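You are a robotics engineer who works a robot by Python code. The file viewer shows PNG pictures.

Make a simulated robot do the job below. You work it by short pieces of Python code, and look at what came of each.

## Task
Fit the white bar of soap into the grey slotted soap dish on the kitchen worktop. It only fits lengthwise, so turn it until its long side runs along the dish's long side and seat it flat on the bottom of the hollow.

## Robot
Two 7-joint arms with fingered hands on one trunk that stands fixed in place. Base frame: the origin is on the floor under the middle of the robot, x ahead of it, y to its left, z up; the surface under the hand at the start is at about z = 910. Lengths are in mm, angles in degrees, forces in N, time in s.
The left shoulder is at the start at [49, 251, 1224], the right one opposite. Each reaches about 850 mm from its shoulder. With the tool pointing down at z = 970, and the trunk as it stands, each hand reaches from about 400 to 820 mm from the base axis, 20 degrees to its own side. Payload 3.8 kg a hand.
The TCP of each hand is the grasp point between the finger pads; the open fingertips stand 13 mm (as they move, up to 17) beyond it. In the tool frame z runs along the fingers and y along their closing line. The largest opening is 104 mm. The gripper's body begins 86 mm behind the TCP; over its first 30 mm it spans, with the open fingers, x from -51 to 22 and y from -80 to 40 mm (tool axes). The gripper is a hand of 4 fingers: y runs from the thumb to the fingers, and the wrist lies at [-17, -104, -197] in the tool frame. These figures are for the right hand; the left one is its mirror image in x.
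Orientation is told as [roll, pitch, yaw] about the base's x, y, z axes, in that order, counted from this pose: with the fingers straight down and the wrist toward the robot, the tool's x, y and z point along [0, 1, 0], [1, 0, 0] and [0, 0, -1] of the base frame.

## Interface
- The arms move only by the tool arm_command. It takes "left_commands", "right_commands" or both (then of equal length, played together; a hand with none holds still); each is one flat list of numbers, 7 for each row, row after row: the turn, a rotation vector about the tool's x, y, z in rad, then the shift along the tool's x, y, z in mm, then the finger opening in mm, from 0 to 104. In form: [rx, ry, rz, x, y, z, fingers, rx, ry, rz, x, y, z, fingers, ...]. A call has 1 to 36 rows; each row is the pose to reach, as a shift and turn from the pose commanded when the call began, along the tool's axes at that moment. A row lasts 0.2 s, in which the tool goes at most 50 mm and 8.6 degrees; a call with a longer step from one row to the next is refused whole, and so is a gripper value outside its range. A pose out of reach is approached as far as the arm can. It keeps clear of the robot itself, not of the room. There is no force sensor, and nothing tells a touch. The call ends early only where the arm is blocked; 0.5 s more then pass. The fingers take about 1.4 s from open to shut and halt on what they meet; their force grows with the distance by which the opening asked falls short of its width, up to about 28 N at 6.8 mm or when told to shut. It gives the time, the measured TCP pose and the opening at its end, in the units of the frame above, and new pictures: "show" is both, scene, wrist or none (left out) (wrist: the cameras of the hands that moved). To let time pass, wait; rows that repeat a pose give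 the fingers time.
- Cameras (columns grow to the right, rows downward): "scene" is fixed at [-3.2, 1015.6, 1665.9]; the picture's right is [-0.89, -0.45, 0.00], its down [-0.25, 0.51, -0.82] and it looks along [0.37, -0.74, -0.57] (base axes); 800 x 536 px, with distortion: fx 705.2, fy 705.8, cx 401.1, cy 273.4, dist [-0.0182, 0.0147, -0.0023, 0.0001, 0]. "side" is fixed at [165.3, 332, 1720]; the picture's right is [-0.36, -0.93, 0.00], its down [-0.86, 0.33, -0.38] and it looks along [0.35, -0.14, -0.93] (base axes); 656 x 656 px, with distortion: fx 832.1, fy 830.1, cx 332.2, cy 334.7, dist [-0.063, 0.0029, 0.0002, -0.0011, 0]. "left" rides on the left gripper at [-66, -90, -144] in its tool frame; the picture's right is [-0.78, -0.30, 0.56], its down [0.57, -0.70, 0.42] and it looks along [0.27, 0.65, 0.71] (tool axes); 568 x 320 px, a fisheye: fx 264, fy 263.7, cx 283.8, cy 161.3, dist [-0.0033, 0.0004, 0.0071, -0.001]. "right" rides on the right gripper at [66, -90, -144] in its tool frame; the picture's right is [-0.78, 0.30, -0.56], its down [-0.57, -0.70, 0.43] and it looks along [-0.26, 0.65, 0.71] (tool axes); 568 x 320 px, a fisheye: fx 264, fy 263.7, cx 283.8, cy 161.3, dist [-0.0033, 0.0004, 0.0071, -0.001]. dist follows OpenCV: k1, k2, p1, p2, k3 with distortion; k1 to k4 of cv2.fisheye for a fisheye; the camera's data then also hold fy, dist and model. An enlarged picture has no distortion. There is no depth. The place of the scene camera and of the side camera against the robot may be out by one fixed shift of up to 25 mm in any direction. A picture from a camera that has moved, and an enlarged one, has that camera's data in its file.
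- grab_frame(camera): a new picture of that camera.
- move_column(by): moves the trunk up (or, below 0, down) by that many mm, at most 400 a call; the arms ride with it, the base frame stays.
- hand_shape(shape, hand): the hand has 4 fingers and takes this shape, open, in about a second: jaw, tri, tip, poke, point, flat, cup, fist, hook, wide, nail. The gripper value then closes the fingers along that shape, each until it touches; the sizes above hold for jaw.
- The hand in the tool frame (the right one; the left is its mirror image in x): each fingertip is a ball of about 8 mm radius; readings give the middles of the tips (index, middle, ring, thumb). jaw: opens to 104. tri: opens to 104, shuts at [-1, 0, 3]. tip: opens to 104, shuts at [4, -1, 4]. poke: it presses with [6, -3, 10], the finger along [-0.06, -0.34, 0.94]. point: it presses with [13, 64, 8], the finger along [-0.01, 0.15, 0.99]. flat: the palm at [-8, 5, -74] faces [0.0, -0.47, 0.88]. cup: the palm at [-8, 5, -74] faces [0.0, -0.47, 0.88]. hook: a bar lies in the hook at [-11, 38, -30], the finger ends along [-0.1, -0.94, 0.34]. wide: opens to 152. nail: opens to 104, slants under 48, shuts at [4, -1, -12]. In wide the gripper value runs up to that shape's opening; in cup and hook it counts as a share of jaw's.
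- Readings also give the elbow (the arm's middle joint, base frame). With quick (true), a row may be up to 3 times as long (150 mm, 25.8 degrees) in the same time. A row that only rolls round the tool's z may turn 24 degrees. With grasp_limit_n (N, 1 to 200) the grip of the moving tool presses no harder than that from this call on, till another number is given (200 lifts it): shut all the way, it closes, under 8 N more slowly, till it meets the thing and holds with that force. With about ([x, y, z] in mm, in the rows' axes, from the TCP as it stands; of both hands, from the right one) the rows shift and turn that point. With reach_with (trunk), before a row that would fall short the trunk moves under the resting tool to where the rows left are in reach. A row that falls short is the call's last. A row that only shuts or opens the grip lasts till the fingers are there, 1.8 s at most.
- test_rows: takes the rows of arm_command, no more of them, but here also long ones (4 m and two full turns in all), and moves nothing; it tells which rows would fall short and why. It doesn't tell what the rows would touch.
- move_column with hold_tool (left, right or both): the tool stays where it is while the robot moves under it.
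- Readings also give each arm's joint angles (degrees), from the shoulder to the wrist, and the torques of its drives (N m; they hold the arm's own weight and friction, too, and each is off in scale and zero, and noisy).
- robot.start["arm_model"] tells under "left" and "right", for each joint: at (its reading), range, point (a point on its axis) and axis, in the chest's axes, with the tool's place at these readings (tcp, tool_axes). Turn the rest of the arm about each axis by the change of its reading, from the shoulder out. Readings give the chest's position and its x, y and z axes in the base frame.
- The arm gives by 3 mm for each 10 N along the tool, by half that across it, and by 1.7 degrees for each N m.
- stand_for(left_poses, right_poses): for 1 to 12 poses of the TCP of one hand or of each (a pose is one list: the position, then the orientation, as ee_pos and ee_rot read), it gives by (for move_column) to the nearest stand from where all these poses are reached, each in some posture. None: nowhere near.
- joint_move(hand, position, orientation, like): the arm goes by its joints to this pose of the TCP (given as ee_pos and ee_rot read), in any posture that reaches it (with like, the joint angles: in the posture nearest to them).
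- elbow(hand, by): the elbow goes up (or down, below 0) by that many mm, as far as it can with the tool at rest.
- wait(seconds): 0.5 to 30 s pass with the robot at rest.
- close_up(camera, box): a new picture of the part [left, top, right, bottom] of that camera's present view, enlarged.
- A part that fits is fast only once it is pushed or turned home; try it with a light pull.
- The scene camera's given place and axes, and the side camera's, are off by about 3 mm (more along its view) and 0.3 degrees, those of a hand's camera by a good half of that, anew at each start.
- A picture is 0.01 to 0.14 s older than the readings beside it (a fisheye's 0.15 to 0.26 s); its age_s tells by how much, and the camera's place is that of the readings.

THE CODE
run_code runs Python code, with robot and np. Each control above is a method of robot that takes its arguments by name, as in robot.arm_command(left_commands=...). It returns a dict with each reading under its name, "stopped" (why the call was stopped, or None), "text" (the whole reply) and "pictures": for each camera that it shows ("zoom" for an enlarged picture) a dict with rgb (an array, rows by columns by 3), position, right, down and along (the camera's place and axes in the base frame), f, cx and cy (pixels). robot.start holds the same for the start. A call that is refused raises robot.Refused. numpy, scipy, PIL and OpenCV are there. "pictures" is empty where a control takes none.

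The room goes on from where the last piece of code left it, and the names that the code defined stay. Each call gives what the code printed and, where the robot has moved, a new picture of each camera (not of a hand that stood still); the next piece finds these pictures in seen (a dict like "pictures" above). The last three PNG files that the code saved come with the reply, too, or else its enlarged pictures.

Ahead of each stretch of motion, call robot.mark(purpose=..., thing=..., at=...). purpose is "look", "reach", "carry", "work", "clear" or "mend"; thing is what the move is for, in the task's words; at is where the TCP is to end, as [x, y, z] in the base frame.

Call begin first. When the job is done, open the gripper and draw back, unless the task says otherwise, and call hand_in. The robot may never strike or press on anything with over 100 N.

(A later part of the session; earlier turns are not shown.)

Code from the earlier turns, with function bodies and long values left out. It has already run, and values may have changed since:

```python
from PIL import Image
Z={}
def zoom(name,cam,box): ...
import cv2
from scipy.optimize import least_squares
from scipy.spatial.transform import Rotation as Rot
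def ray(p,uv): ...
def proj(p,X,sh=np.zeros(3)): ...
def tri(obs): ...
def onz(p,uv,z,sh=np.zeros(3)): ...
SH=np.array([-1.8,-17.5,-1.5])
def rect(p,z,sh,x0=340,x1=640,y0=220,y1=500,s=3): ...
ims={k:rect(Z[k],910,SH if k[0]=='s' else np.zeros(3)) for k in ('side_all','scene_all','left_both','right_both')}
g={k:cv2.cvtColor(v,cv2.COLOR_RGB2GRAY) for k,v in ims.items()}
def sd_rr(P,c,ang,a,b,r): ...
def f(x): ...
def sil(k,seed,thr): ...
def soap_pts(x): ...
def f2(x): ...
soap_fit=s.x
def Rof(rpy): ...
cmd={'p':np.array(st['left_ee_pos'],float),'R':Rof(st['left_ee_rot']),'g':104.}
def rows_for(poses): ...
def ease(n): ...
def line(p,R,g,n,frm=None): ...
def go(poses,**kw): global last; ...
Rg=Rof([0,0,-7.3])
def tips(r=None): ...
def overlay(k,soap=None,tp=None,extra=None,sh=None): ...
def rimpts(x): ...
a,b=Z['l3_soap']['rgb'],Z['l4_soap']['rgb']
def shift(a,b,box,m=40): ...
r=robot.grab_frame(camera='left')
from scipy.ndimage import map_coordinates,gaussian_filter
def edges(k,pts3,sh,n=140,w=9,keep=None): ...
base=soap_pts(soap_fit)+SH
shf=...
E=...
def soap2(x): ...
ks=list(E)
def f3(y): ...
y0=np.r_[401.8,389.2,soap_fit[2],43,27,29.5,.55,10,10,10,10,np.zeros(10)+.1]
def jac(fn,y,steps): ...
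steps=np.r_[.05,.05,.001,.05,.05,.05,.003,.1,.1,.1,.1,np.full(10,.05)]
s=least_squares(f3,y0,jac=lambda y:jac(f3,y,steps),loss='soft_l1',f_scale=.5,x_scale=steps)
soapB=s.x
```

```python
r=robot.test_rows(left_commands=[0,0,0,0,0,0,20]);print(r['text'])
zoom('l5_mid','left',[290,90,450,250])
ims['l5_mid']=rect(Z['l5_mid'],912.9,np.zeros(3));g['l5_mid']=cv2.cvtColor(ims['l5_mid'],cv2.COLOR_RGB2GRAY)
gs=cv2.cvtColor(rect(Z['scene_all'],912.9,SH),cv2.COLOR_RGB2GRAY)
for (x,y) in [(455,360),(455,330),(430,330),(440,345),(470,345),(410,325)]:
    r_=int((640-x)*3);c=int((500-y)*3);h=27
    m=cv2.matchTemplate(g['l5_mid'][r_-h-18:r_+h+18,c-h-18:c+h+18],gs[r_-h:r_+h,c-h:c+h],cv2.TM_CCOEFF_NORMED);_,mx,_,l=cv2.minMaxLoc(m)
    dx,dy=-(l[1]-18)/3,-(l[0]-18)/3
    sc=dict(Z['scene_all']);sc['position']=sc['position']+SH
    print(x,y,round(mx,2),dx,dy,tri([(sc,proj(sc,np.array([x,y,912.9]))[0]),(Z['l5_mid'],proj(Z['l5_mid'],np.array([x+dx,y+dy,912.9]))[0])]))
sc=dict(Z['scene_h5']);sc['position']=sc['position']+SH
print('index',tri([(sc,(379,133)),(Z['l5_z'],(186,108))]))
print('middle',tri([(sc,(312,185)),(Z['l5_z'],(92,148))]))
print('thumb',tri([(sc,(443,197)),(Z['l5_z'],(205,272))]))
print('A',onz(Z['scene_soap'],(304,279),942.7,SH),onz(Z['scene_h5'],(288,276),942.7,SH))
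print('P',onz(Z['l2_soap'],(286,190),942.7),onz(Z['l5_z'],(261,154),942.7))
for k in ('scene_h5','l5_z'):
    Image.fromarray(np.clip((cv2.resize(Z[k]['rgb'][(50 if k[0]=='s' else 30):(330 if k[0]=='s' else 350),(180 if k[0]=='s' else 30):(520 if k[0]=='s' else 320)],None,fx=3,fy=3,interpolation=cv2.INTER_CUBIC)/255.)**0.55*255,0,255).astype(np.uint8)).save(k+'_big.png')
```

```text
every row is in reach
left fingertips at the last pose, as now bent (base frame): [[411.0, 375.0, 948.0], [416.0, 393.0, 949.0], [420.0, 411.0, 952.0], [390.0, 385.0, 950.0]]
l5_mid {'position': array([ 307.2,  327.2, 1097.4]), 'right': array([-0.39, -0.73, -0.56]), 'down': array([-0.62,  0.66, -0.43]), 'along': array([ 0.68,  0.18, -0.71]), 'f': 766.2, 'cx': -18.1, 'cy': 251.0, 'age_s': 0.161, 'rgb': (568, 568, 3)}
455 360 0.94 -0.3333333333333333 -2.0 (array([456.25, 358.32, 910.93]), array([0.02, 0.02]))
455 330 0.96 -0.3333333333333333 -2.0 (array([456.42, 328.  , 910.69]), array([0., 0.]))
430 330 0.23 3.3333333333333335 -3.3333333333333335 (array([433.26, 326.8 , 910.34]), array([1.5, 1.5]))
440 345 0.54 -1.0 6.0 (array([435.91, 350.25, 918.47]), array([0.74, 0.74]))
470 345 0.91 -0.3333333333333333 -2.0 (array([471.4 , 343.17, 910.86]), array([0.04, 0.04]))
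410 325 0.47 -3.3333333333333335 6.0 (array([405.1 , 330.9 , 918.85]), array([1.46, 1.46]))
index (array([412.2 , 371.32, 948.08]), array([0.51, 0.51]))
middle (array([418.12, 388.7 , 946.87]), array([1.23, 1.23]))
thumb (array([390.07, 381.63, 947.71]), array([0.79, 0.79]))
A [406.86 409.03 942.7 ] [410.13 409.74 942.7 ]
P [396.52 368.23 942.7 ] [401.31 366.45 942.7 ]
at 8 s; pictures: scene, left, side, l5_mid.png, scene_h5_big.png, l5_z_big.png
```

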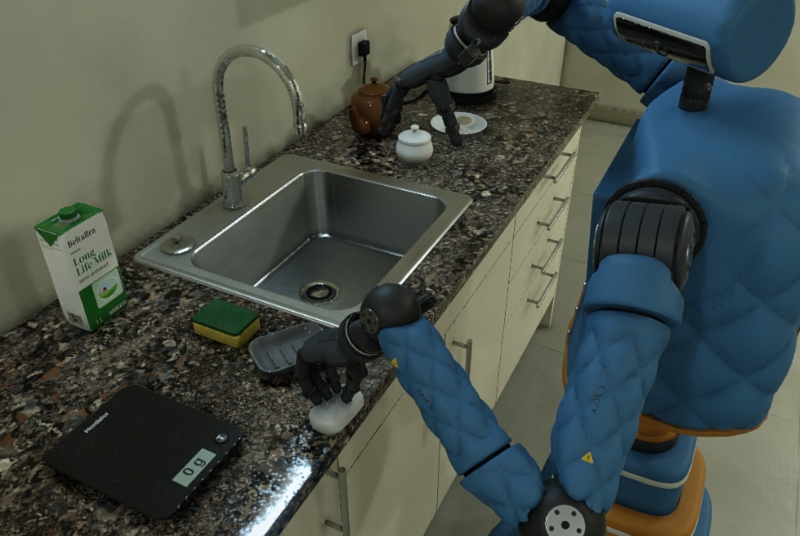

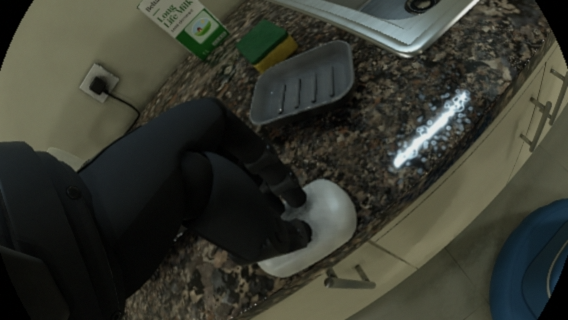

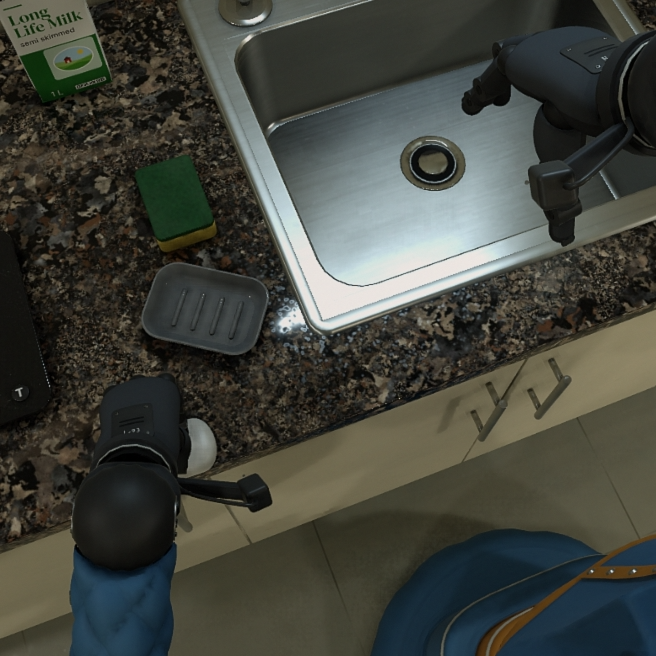

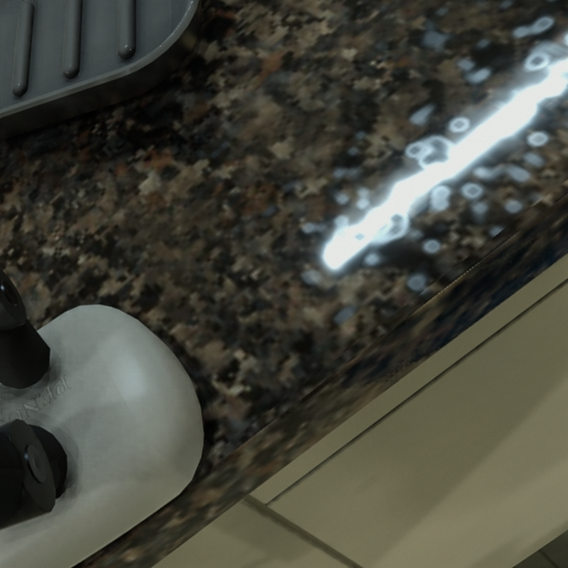

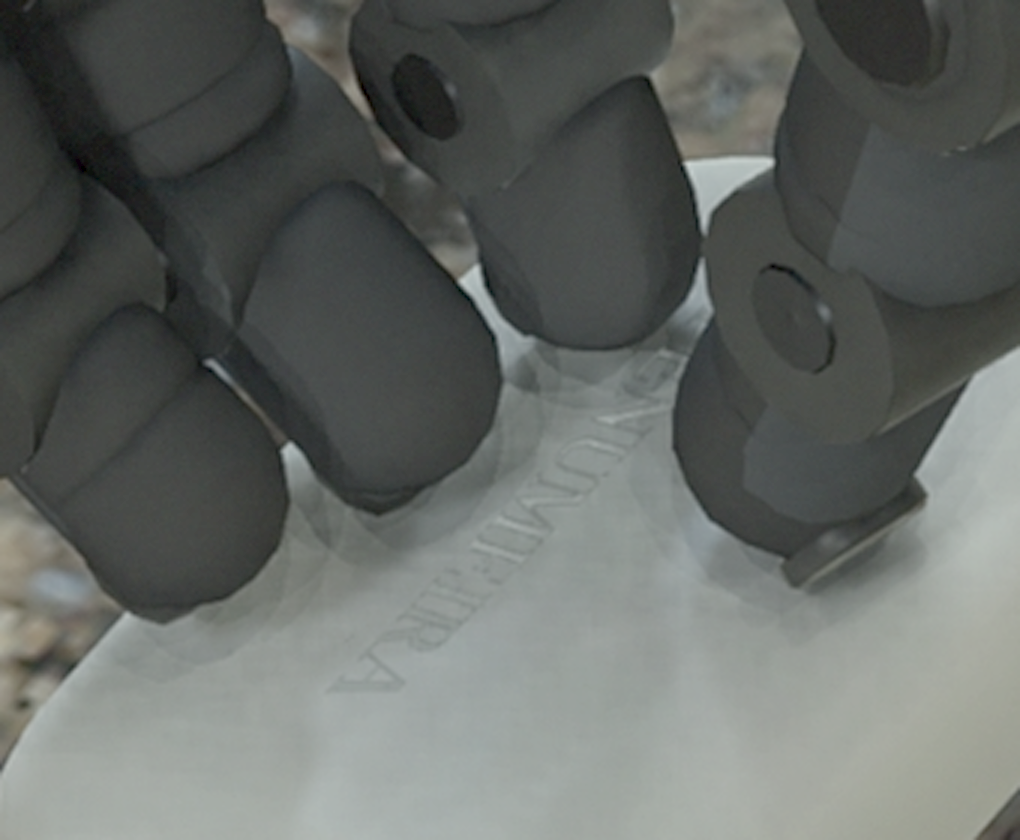

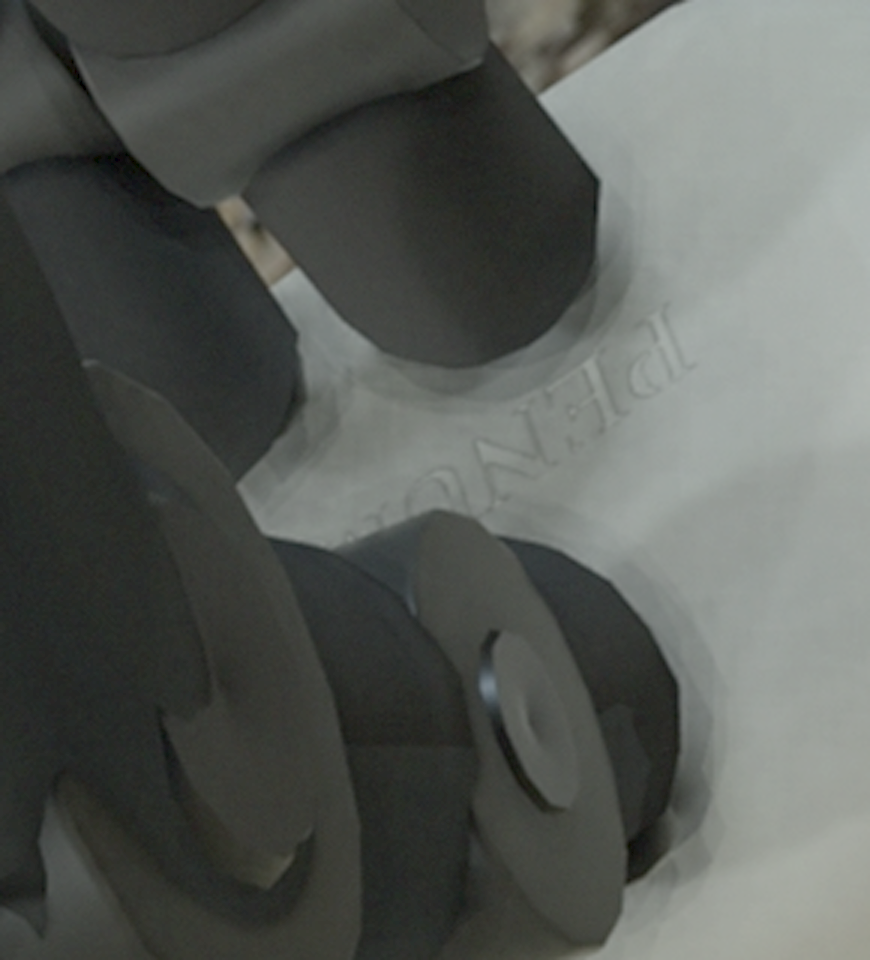

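```python
robot.mark(purpose='mend',thing='white bar of soap',at=[405,385,929])
Rg2=Rof([-4.5,0,-7.0])
cmd['g']=10.
P=[(np.array([406,383.4,956.]),Rof([-1.5,0,-7.2]),30.),(np.array([405.5,384,957.]),Rof([-3.2,0,-7.1]),52.),(np.array([405,384.5,957.]),Rg2,74.),(np.array([405,384.5,957.]),Rg2,74.)]
r=go(P)
print(tips())
zoom('l6_z','left',[265,175,365,285])
zoom('scene_h6','scene',[290,370,390,445])
zoom('side_h6','side',[140,390,250,500])
for k in ('side_h6','l6_z','scene_h6'): overlay(k,soap2(soapB),tips())
```

```text
None cmd [405.  384.5 957. ]
  time 9.8
  left_ee_pos [403.3, 384.8, 957.2]
  left_ee_rot [-4.6, -0.1, -6.8]
  left_gripper_width 67.9
  left_fingertips [[-10.6, 42.0, 5.2], [10.9, 41.9, 3.9], [33.2, 40.4, 1.6], [-1.1, -42.5, 3.1]]
  left_joint angles [-4.4, 49.3, 19.9, 130.2, 55.4, -82.9, 15.2]
  left_joint torques [5.75, 9.88, 4.45, 3.28, -0.16, 0.74, 0.14]
  left_elbow [44.1, 499.1, 1016.8]
  chest position [32.8, 1.8, 1223.0]
[[443.71 368.92 952.94]
 [446.16 390.32 952.51]
 [447.33 412.75 953.01]
 [360.94 388.5  954.12]]
l6_z {'position': array([ 308.4,  340.2, 1106.4]), 'right': array([-0.39, -0.78, -0.49]), 'down': array([-0.63,  0.62, -0.47]), 'along': array([ 0.67,  0.13, -0.73]), 'f': 1199.0, 'cx': 123.1, 'cy': -62.7, 'age_s': 0.159, 'rgb': (568, 568, 3)}
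scene_h6 {'position': array([  -3.2, 1015.6, 1665.9]), 'right': array([-0.89, -0.45,  0.  ]), 'down': array([-0.25,  0.51, -0.82]), 'along': array([ 0.37, -0.74, -0.57]), 'f': 5025.1, 'cx': 836.5, 'cy': -688.6, 'age_s': 0.038, 'rgb': (538, 800, 3)}
side_h6 {'position': array([ 165.3,  332. , 1720. ]), 'right': array([-0.36, -0.93,  0.  ]), 'down': array([-0.86,  0.33, -0.38]), 'along': array([ 0.35, -0.14, -0.93]), 'f': 4912.8, 'cx': 1140.7, 'cy': -327.4, 'age_s': 0.055, 'rgb': (656, 656, 3)}
at 10 s; pictures: scene, left, side, side_h6_o.png, l6_z_o.png, scene_h6_o.png
```

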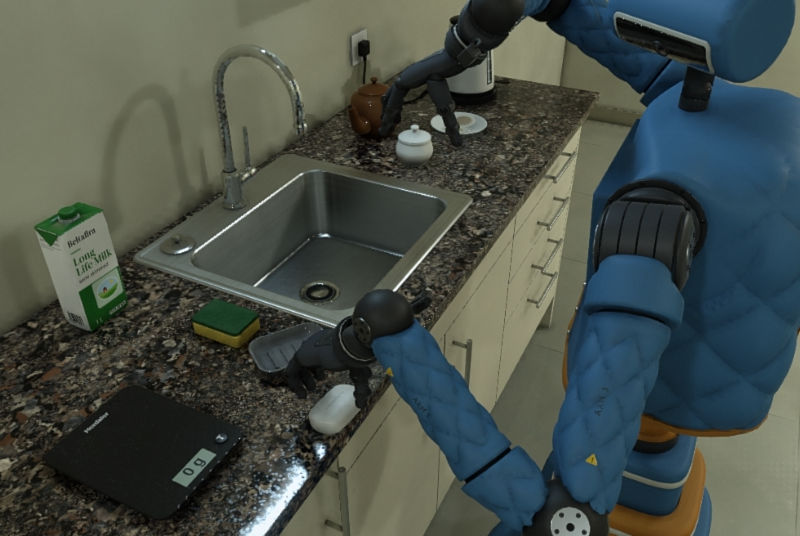

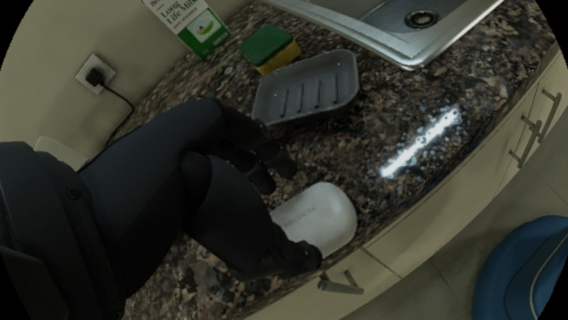

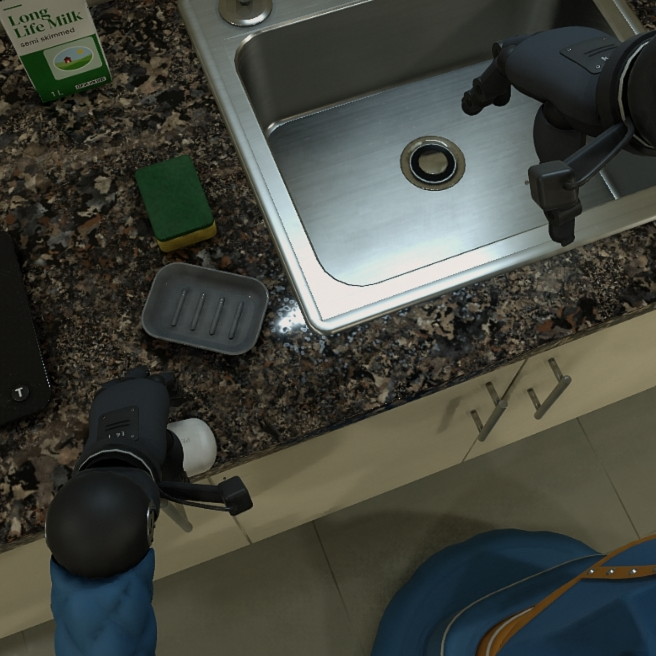

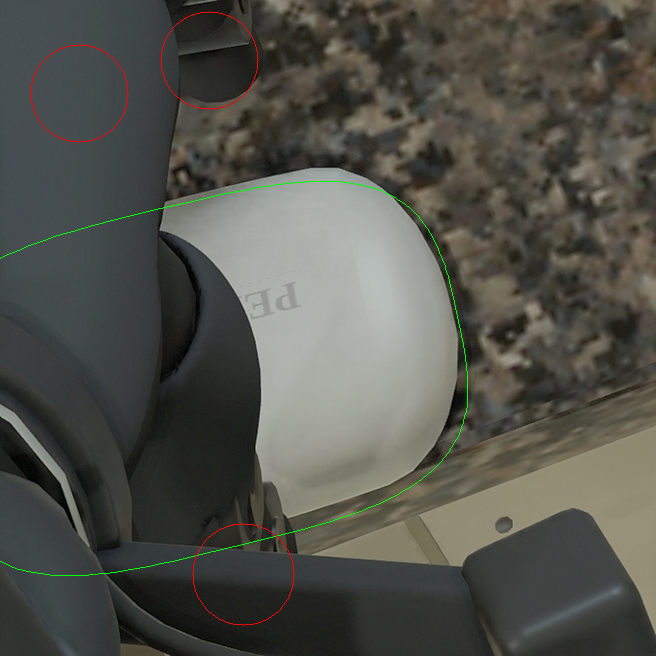

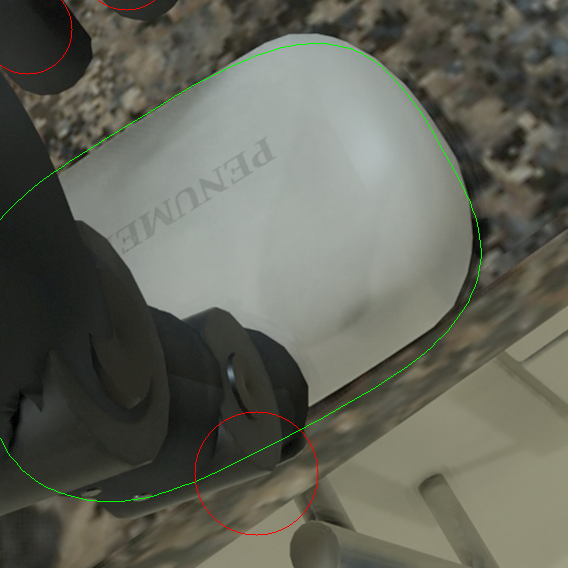

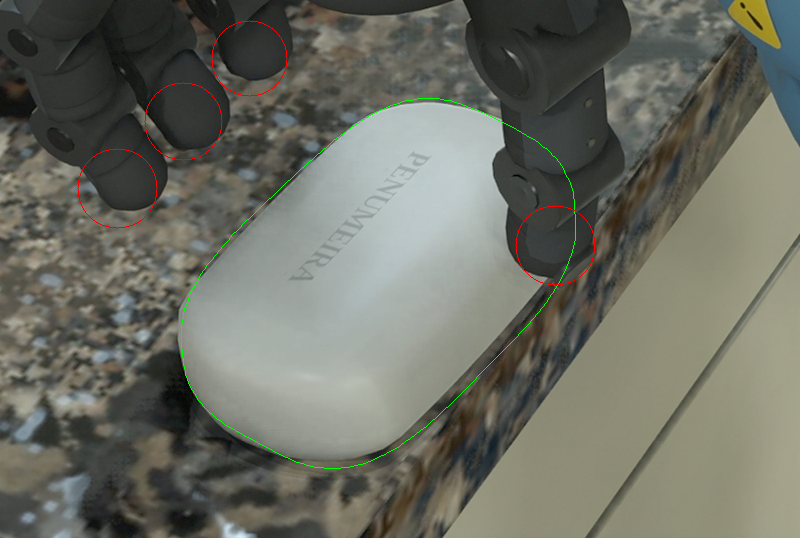

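```python
zoom('l6_z','left',[265,175,365,285])
zoom('right_h6','right',[0,115,70,195])
def body(q):
    a,b,h,n,x0,m,pz=q
    # loft along x: straight to x0, then superelliptic ends
    out=[];th=np.linspace(0,2*np.pi,72,endpoint=False);sg=lambda v,e:np.sign(v)*np.abs(v)**e
    for t in np.linspace(0,np.pi/2,14):
        x=x0+(a-x0)*np.sin(t)**(2/m);sc=max(np.cos(t),0)**(2/m)
        for sgn in (1,-1): out.append(np.stack([np.full(72,sgn*x),b*sc*sg(np.cos(th),2/n),h*sc**pz*sg(np.sin(th),2/n)],1))
    return np.vstack(out)
def place(B,ps):
    return B@Rot.from_euler('xyz',[ps[3],ps[4],ps[5]]).as_matrix().T+ps[:3]
shf.update(scene_h6=SH,side_h6=SH,l6_z=np.zeros(3))
base2=soap2(soapB)+np.array([1.5,0.3,0])
E['scene_h6']=edges('scene_h6',base2,SH,w=14,keep=lambda e:not(e[0]>480 and e[1]<295))
E['side_h6']=edges('side_h6',base2,SH,w=14,keep=lambda e:(e[1]<260 and e[0]>170) or e[0]>305)
E['l6_z']=edges('l6_z',base2,np.zeros(3),w=16,keep=lambda e:(e[1]<175 and e[0]>70) or e[0]>325)
g0=['side_soap','scene_soap','left_both','right_both','l2_soap'];g1=['side_h6','scene_h6','l6_z']
camid={'side_soap':0,'side_h6':0,'scene_soap':1,'scene_h6':1,'left_both':2,'right_both':3,'l2_soap':4,'l6_z':5}
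lett={'side_soap':[(0,437,257),(1,192,311)],'scene_soap':[(0,433,157),(1,304,279)],'l2_soap':[(0,275,169)],'side_h6':[(0,298,282)],'scene_h6':[(0,413,151),(1,288,278)],'l6_z':[(0,265,137)]}
def f4(y,parts=False):
    B=body(y[:7]);out=[];L=np.array([[y[31],y[33],y[2]],[y[32],y[33],y[2]]])
    for gi,gr in enumerate((g0,g1)):
        ps=y[7+6*gi:13+6*gi];P=place(B,ps);Lw=place(L,ps)
        for k in gr:
            sc=Z[k]['f']/((ps[:3]-Z[k]['position'])@Z[k]['along']);o=y[19+2*camid[k]:21+2*camid[k]]*sc
            h=cv2.convexHull((proj(Z[k],P,shf[k])+o).astype(np.float32))
            out+=[cv2.pointPolygonTest(h,(float(u),float(v)),True)/sc for u,v in E[k]]
            for i,u,v in lett.get(k,[]): out+=list(3*(proj(Z[k],Lw[i],shf[k])[0]+o-[u,v])/sc)
        out.append((P[:,2].min()-912.9)*2)
    return np.r_[out,y[19:31]*0.6]
y0=np.r_[43,27.5,15,3.5,25,2.3,1, 402,389,928,0,0,np.radians(83), 404,389,928,0,0,np.radians(84),np.zeros(12),-21.5,21.5,-2.7]
steps=np.r_[.05,.05,.05,.02,.1,.02,.01,[.05,.05,.05,.002,.002,.002]*2,np.full(12,.05),.05,.05,.05]
s=least_squares(f4,y0,jac=lambda y:jac(f4,y,steps),loss='soft_l1',f_scale=.4,x_scale=steps,max_nfev=40);y=s.x;soapC=y
print('shape',y[:7]);print(y[7:10],np.degrees(y[10:13]));print(y[13:16],np.degrees(y[16:19]));print(y[19:],np.std(s.fun),np.median(np.abs(s.fun)))
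overlay('scene_soap',place(body(y[:7]),y[7:13]));overlay('scene_h6',place(body(y[:7]),y[13:19]));overlay('right_h6',place(body(y[:7]),y[13:19]))
```

```text
l6_z {'position': array([ 308.4,  340.2, 1106.4]), 'right': array([-0.39, -0.78, -0.49]), 'down': array([-0.63,  0.62, -0.47]), 'along': array([ 0.67,  0.13, -0.73]), 'f': 1199.0, 'cx': 123.1, 'cy': -62.7, 'age_s': 0.159, 'rgb': (568, 568, 3)}
right_h6 {'position': array([ 334.5,  135.7, 1363.8]), 'right': array([ 0.3 , -0.77,  0.56]), 'down': array([-0.7 , -0.57, -0.42]), 'along': array([ 0.65, -0.27, -0.71]), 'f': 703.3, 'cx': 1306.9, 'cy': 313.6, 'age_s': 0.208, 'rgb': (568, 568, 3)}
code16:7: RuntimeWarning: divide by zero encountered in power
  out=[];th=np.linspace(0,2*np.pi,72,endpoint=False);sg=lambda v,e:np.sign(v)*np.abs(v)**e
code16:7: RuntimeWarning: invalid value encountered in multiply
  out=[];th=np.linspace(0,2*np.pi,72,endpoint=False);sg=lambda v,e:np.sign(v)*np.abs(v)**e
shape [43.59 27.73 15.    2.93 21.23  2.23  0.5 ]
[402.24 388.53 928.58] [-6.21  0.68 82.65]
[403.78 388.8  928.49] [ 4.51  0.46 84.49]
[ -0.47   0.65   0.4    1.53  -0.72   0.03  -0.42   1.06   0.54   0.72   1.42   0.24 -21.32  20.71  -3.99] 0.3557119711048209 0.13763772071736846
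at 10 s; pictures: scene_soap_o.png, scene_h6_o.png, right_h6_o.png
```

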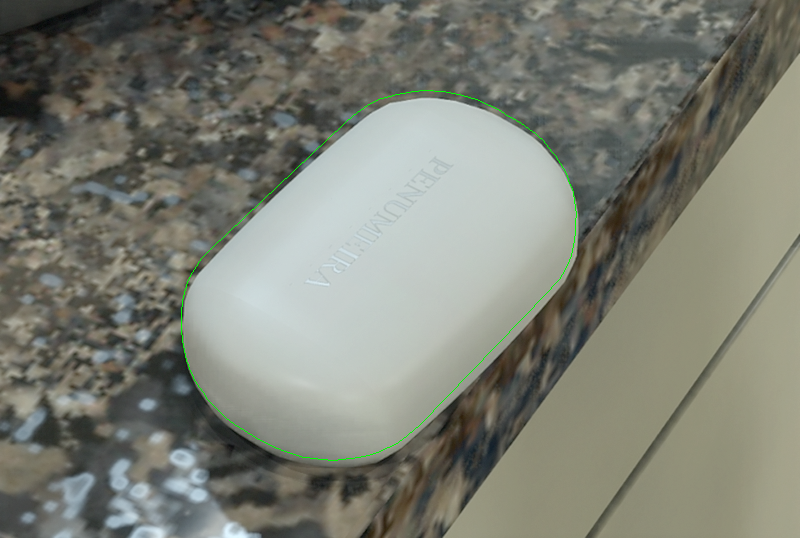

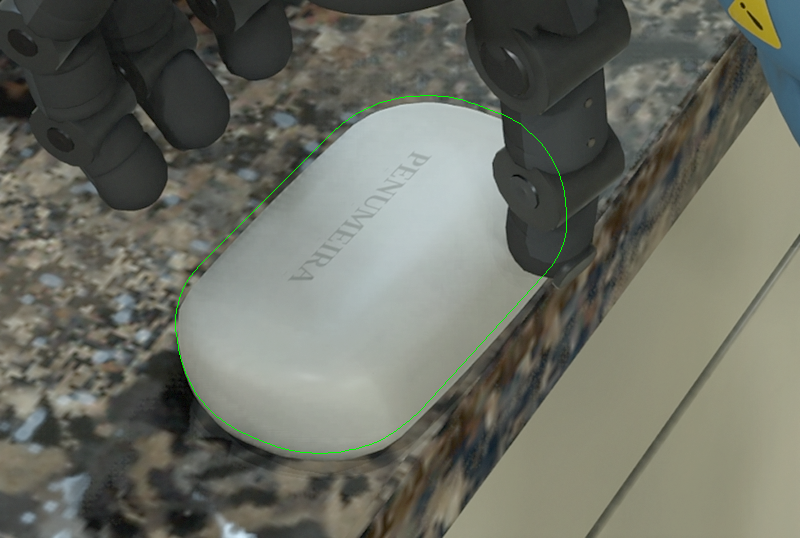

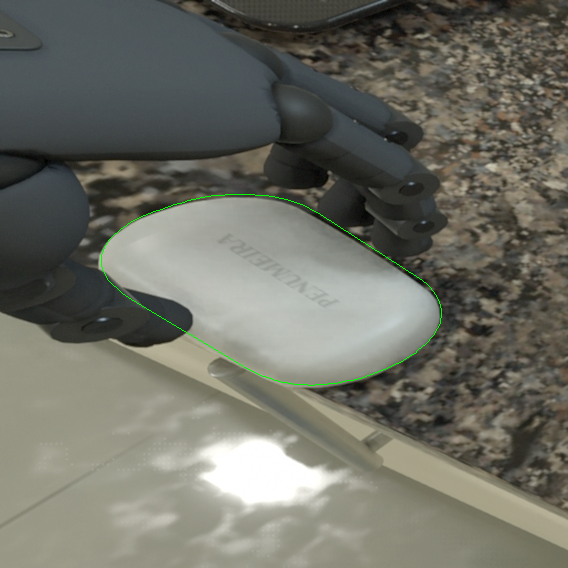

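```python
Rg3=Rof([-4.5,3.5,-5.7])
robot.mark(purpose='mend',thing='white bar of soap',at=[405.8,383.8,928.6])
r=go(line([405.8,383.8,928.6],Rg3,70,5))
print(tips())
zoom('l7_z','left',[245,140,375,270])
zoom('scene_h7','scene',[285,365,385,440])
S1=place(body(soapC[:7]),soapC[13:19])+np.array([0,0,-.8])
for k in ('l7_z','scene_h7'): overlay(k,S1,tips())
```

```text
None cmd [405.8 383.8 928.6]
  time 11.1
  left_ee_pos [406.8, 382.3, 929.3]
  left_ee_rot [-4.6, 3.7, -5.7]
  left_gripper_width 73.1
  left_fingertips [[-10.3, 43.5, 4.9], [11.1, 43.5, 3.5], [33.1, 43.0, 1.5], [0.5, -44.0, 2.5]]
  left_joint angles [-3.1, 49.2, 14.7, 127.2, 52.7, -82.9, 16.3]
  left_joint torques [5.81, 9.68, 4.74, 3.81, -0.06, 0.66, 0.13]
  left_elbow [49.2, 502.3, 1016.0]
  chest position [32.9, 1.8, 1223.0]
[[448.68 367.41 922.44]
 [450.78 388.75 922.12]
 [452.5  410.78 922.38]
 [362.98 386.97 929.61]]
l7_z {'position': array([ 321.3,  337.5, 1084.7]), 'right': array([-0.41, -0.78, -0.47]), 'down': array([-0.67,  0.61, -0.42]), 'along': array([ 0.62,  0.15, -0.77]), 'f': 1048.0, 'cx': 165.3, 'cy': 88.2, 'age_s': 0.174, 'rgb': (568, 568, 3)}
scene_h7 {'position': array([  -3.2, 1015.6, 1665.9]), 'right': array([-0.89, -0.45,  0.  ]), 'down': array([-0.25,  0.51, -0.82]), 'along': array([ 0.37, -0.74, -0.57]), 'f': 5030.6, 'cx': 872.5, 'cy': -653.7, 'age_s': 0.053, 'rgb': (538, 800, 3)}
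at 11 s; pictures: scene, left, side, scene_h7.png, l7_z_o.png, scene_h7_o.png
```

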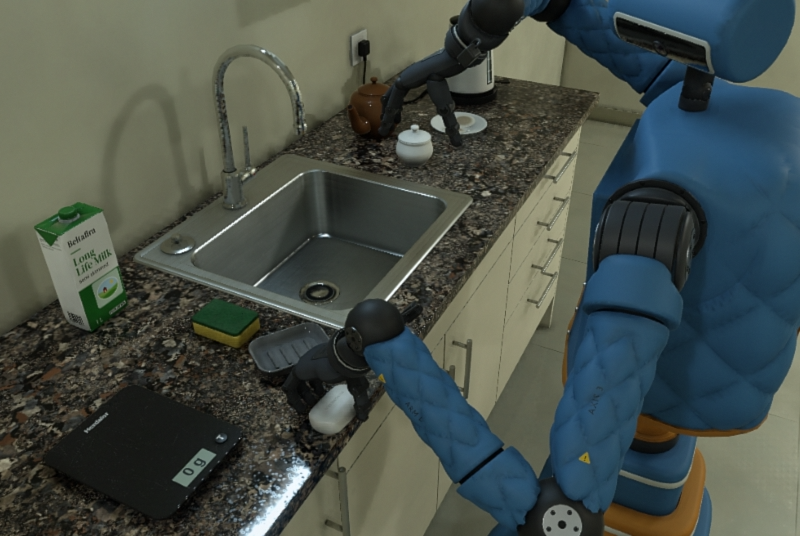

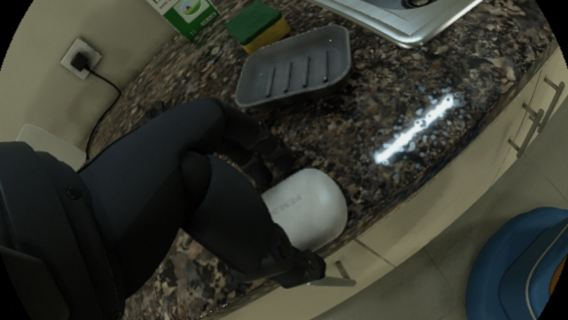

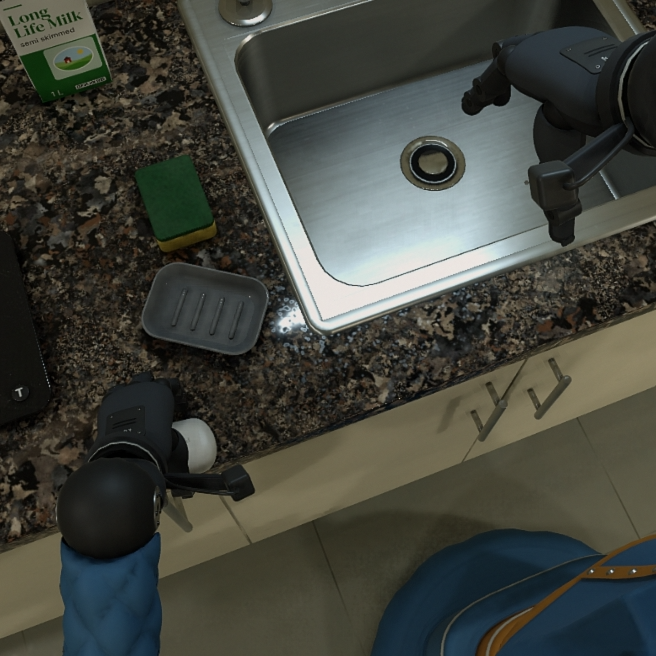

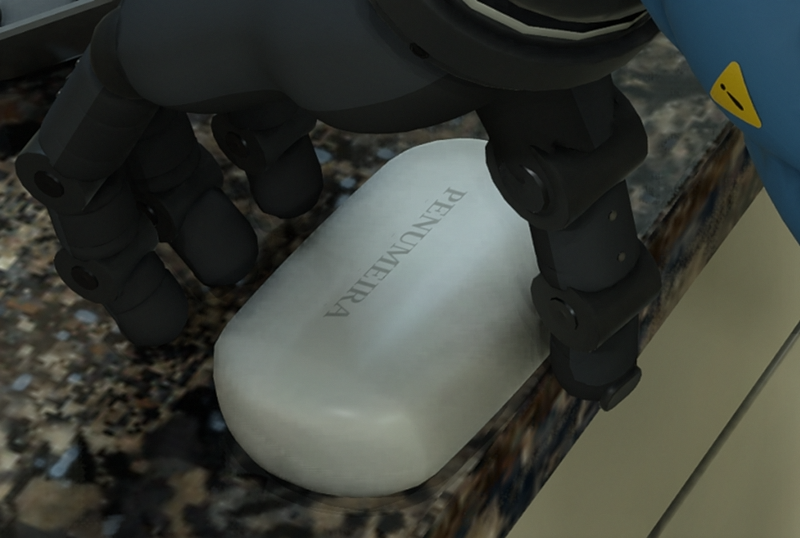

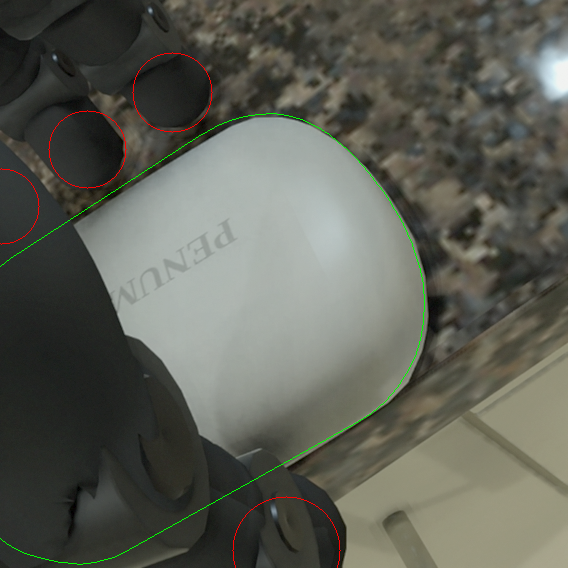

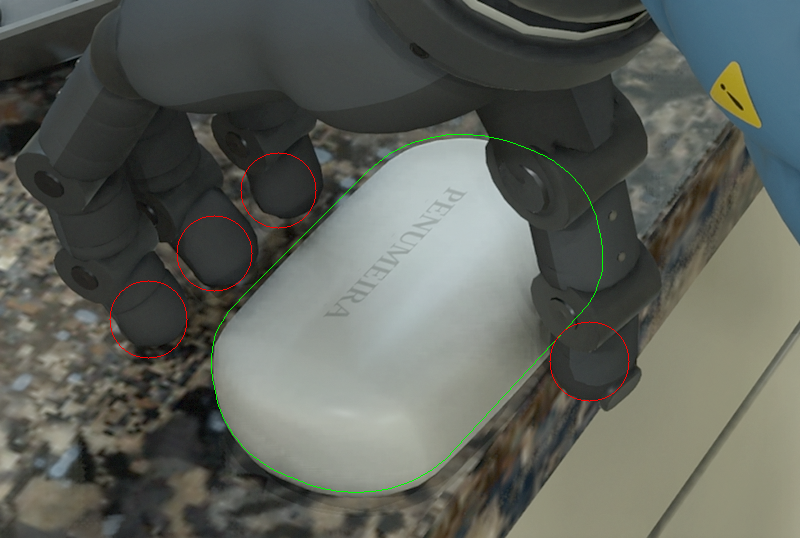

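```python
robot.mark(purpose='mend',thing='white bar of soap',at=[405.8,383.8,928.6])
r=go([(cmd['p'],Rg3,0)],grasp_limit_n=8)
print(tips())
```

```text
None cmd [405.8 383.8 928.6]
  time 12.6
  left_ee_pos [406.7, 382.3, 929.5]
  left_ee_rot [-4.4, 3.7, -5.6]
  left_gripper_width 53.8
  left_fingertips [[-8.4, 29.6, 5.2], [10.8, 30.6, 4.2], [31.9, 27.1, 0.2], [0.1, -40.3, 3.1]]
  left_joint angles [-3.1, 49.2, 14.7, 127.2, 52.7, -82.9, 16.3]
  left_joint torques [5.61, 9.07, 4.61, 3.86, -0.1, 0.73, 0.1]
  left_elbow [49.1, 500.8, 1016.8]
  chest position [32.9, 1.8, 1223.0]
[[434.95 370.71 923.06]
 [437.79 389.75 922.52]
 [436.55 411.32 925.11]
 [366.46 386.11 929.01]]
at 13 s; pictures: scene, left, side
```

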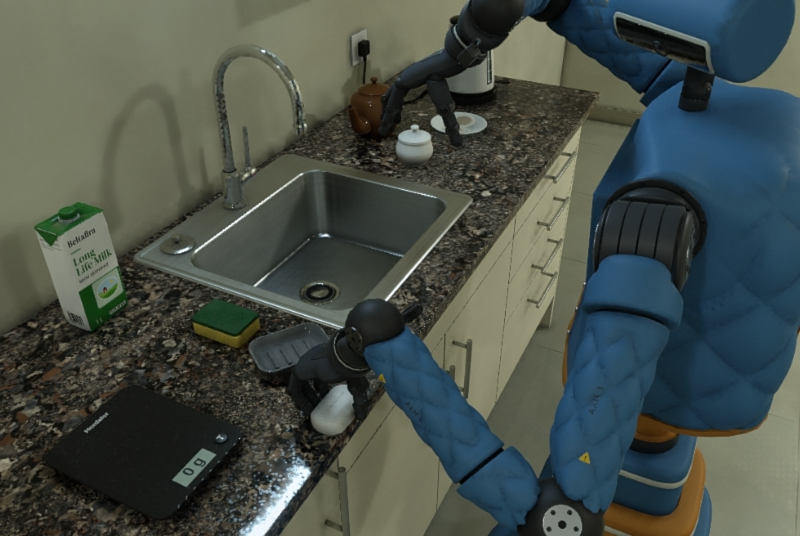

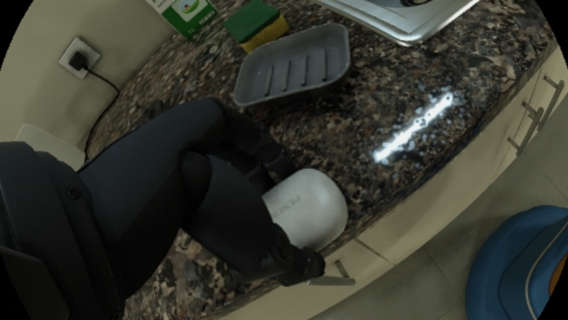

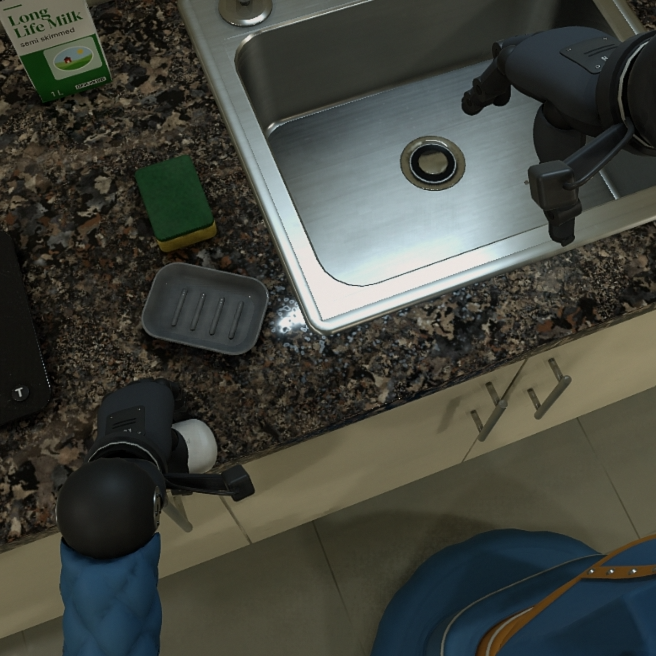

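```python
zoom('l8_z','left',[245,140,375,270])
zoom('scene_h8','scene',[285,365,385,440])
print(robot.test_rows(left_commands=[0,0,0,0,0,0,0])['text'])
for k in ('l8_z','scene_h8'): overlay(k,S1,tips())
```

```text
l8_z {'position': array([ 321. ,  337.6, 1084.8]), 'right': array([-0.41, -0.78, -0.47]), 'down': array([-0.67,  0.61, -0.42]), 'along': array([ 0.62,  0.15, -0.77]), 'f': 1048.0, 'cx': 165.3, 'cy': 88.2, 'age_s': 0.173, 'rgb': (568, 568, 3)}
scene_h8 {'position': array([  -3.2, 1015.6, 1665.9]), 'right': array([-0.89, -0.45,  0.  ]), 'down': array([-0.25,  0.51, -0.82]), 'along': array([ 0.37, -0.74, -0.57]), 'f': 5030.6, 'cx': 872.5, 'cy': -653.7, 'age_s': 0.085, 'rgb': (538, 800, 3)}
every row is in reach
left fingertips at the last pose, as now bent (base frame): [[434.0, 372.0, 923.0], [438.0, 391.0, 923.0], [436.0, 413.0, 925.0], [365.0, 388.0, 929.0]]
at 13 s; pictures: scene, side, scene_h8.png, l8_z_o.png, scene_h8_o.png
```

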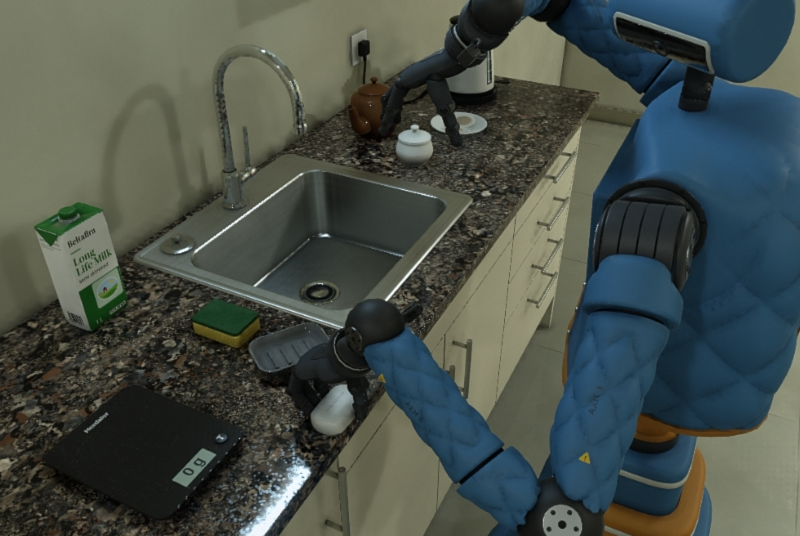

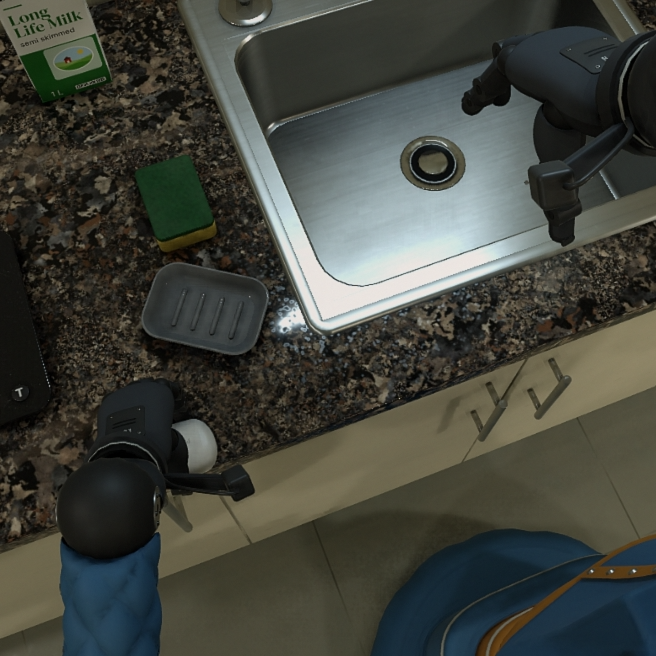

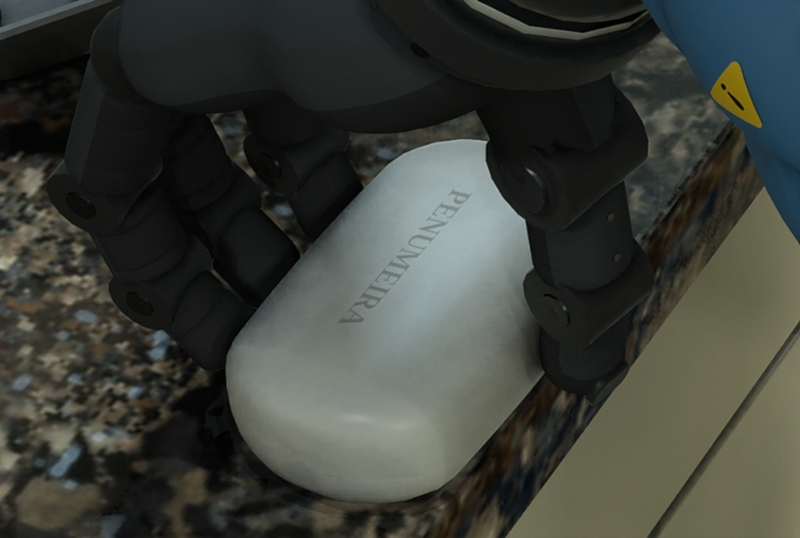

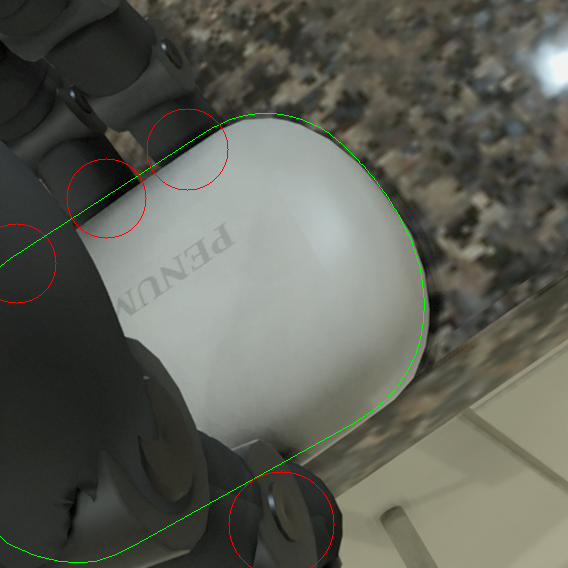

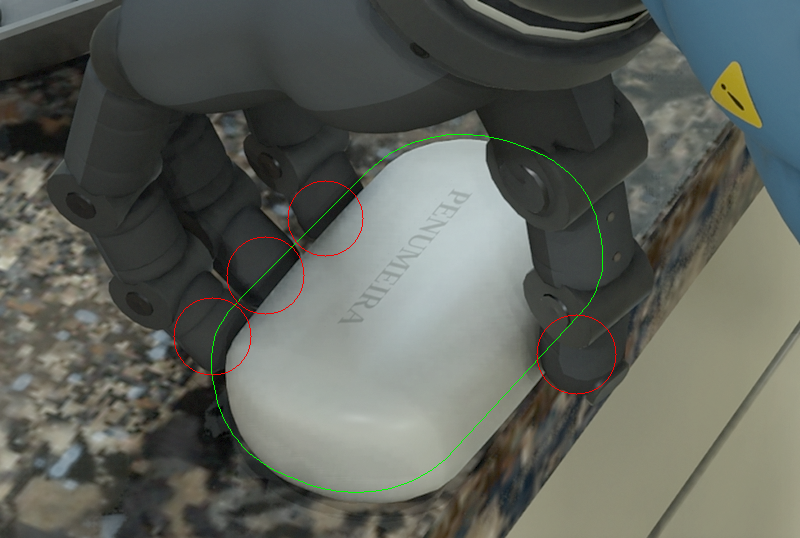

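```python
grip_read=last
robot.mark(purpose='carry',thing='white bar of soap',at=[536,306,948])
r=go(line([412,381,950],Rg3,0,5))
print(tips())
zoom('l9_z','left',[245,140,375,270])
zoom('scene_h9','scene',[285,355,385,430])
print(shift(Z['l8_z']['rgb'],Z['l9_z']['rgb'],(135,215,245,305)))
```

```text
None cmd [412. 381. 950.]
  time 14.1
  left_ee_pos [412.5, 382.4, 951.3]
  left_ee_rot [-4.4, 3.7, -5.6]
  left_gripper_width 46.2
  left_fingertips [[-9.7, 28.4, 3.9], [11.2, 28.0, 3.4], [32.3, 25.2, 0.2], [1.5, -37.2, 3.3]]
  left_joint angles [0.9, 51.1, 13.9, 127.5, 54.8, -85.7, 18.4]
  left_joint torques [6.78, 9.88, 5.04, 3.32, 0.0, 0.73, 0.05]
  left_elbow [66.3, 506.5, 1022.3]
  chest position [32.9, 1.8, 1223.0]
[[439.53 369.73 946.33]
 [441.1  390.55 945.25]
 [440.5  412.   947.  ]
 [375.46 387.28 950.3 ]]
l9_z {'position': array([ 328.2,  333.9, 1105.9]), 'right': array([-0.41, -0.78, -0.47]), 'down': array([-0.67,  0.61, -0.42]), 'along': array([ 0.62,  0.15, -0.77]), 'f': 1048.0, 'cx': 165.3, 'cy': 88.2, 'age_s': 0.154, 'rgb': (568, 568, 3)}
scene_h9 {'position': array([  -3.2, 1015.6, 1665.9]), 'right': array([-0.89, -0.45,  0.  ]), 'down': array([-0.25,  0.51, -0.82]), 'along': array([ 0.37, -0.74, -0.57]), 'f': 5036.1, 'cx': 873.0, 'cy': -583.2, 'age_s': 0.066, 'rgb': (538, 800, 3)}
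(0.22163820266723633, -7, 29)
at 14 s; pictures: scene, left, side, l9_z.png, scene_h9.png
```

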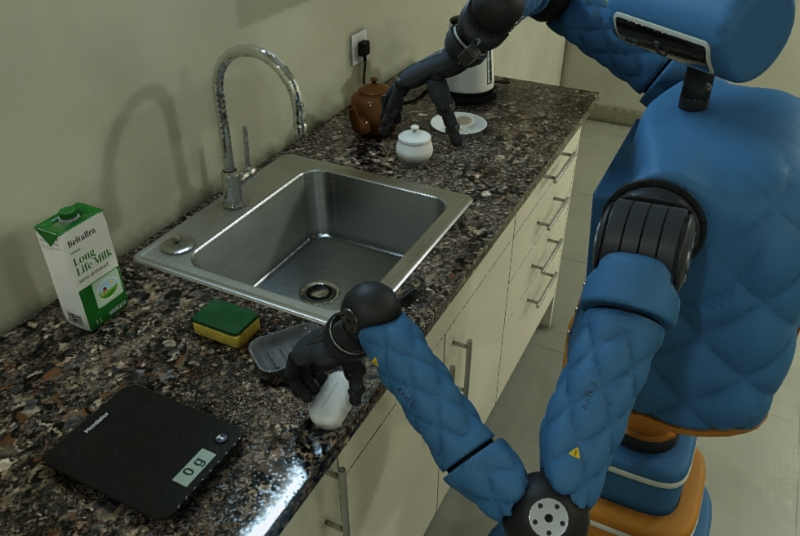

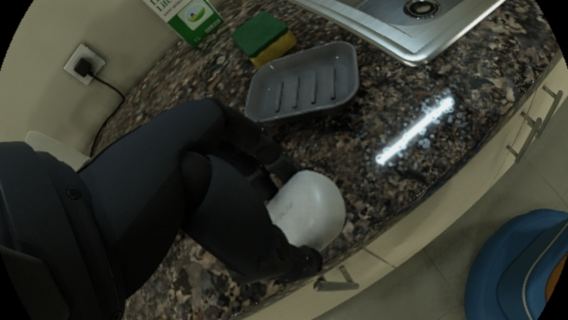

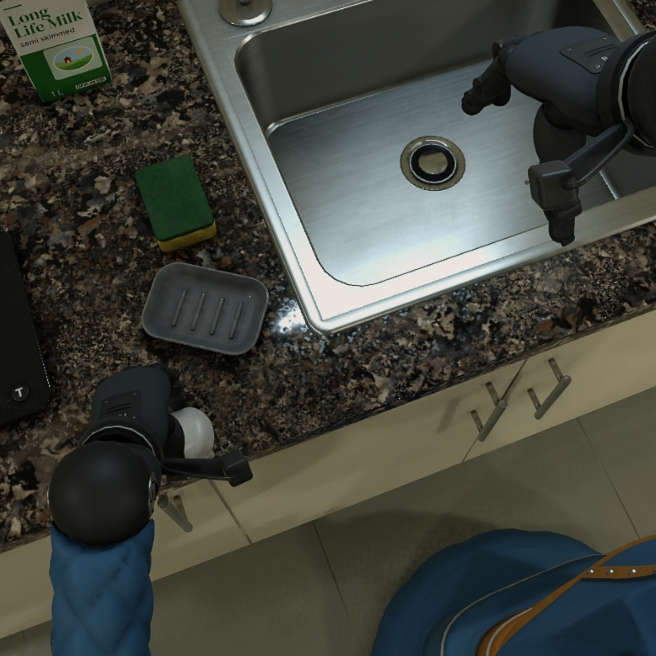

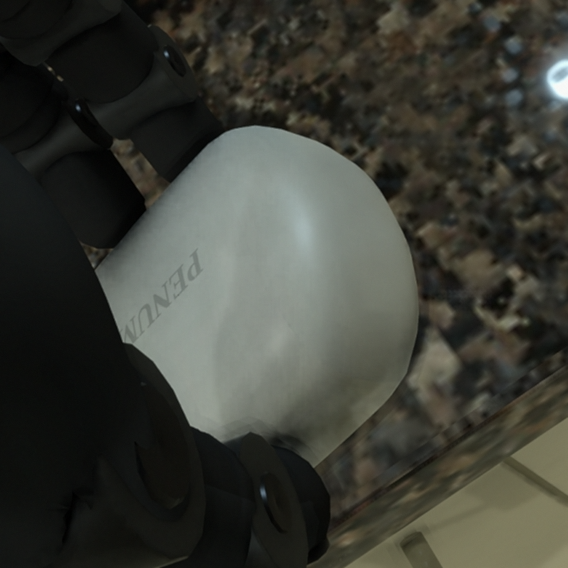

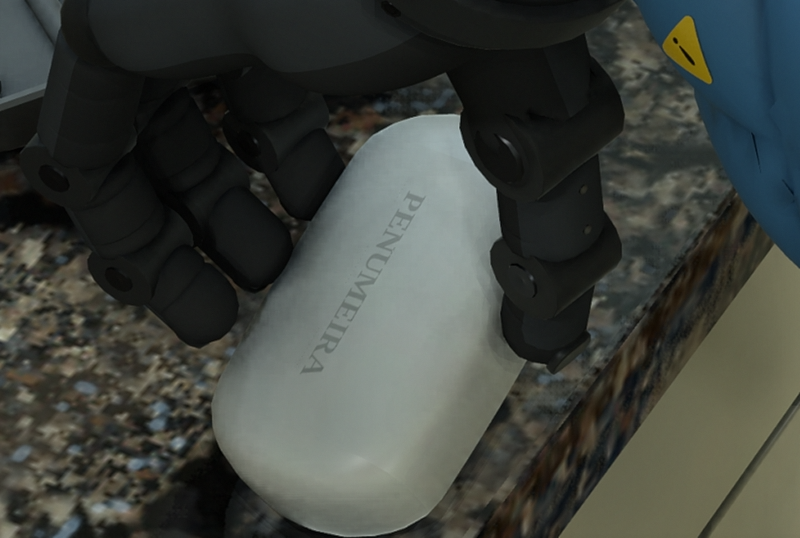

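```python
print(robot.test_rows(left_commands=[0,0,0,0,0,0,0])['text'])
zoom('l10_z','left',[245,150,375,280])
zoom('scene_h10','scene',[280,360,390,442])
zoom('right_h10','right',[0,115,70,195])
```

```text
every row is in reach
left fingertips at the last pose, as now bent (base frame): [[439.0, 369.0, 946.0], [440.0, 389.0, 944.0], [439.0, 410.0, 947.0], [375.0, 385.0, 950.0]]
l10_z {'position': array([ 328.2,  333.9, 1105.9]), 'right': array([-0.41, -0.78, -0.47]), 'down': array([-0.67,  0.61, -0.42]), 'along': array([ 0.62,  0.15, -0.77]), 'f': 1030.4, 'cx': 165.8, 'cy': 46.0, 'age_s': 0.154, 'rgb': (568, 568, 3)}
scene_h10 {'position': array([  -3.2, 1015.6, 1665.9]), 'right': array([-0.89, -0.45,  0.  ]), 'down': array([-0.25,  0.51, -0.82]), 'along': array([ 0.37, -0.74, -0.57]), 'f': 4601.4, 'cx': 832.5, 'cy': -565.5, 'age_s': 0.066, 'rgb': (538, 800, 3)}
right_h10 {'position': array([ 334.5,  135.7, 1363.8]), 'right': array([ 0.3 , -0.77,  0.56]), 'down': array([-0.7 , -0.57, -0.42]), 'along': array([ 0.65, -0.27, -0.71]), 'f': 703.3, 'cx': 1306.9, 'cy': 313.6, 'age_s': 0.203, 'rgb': (568, 568, 3)}
at 14 s; pictures: scene, side, l10_z.png, scene_h10.png, right_h10.png
```

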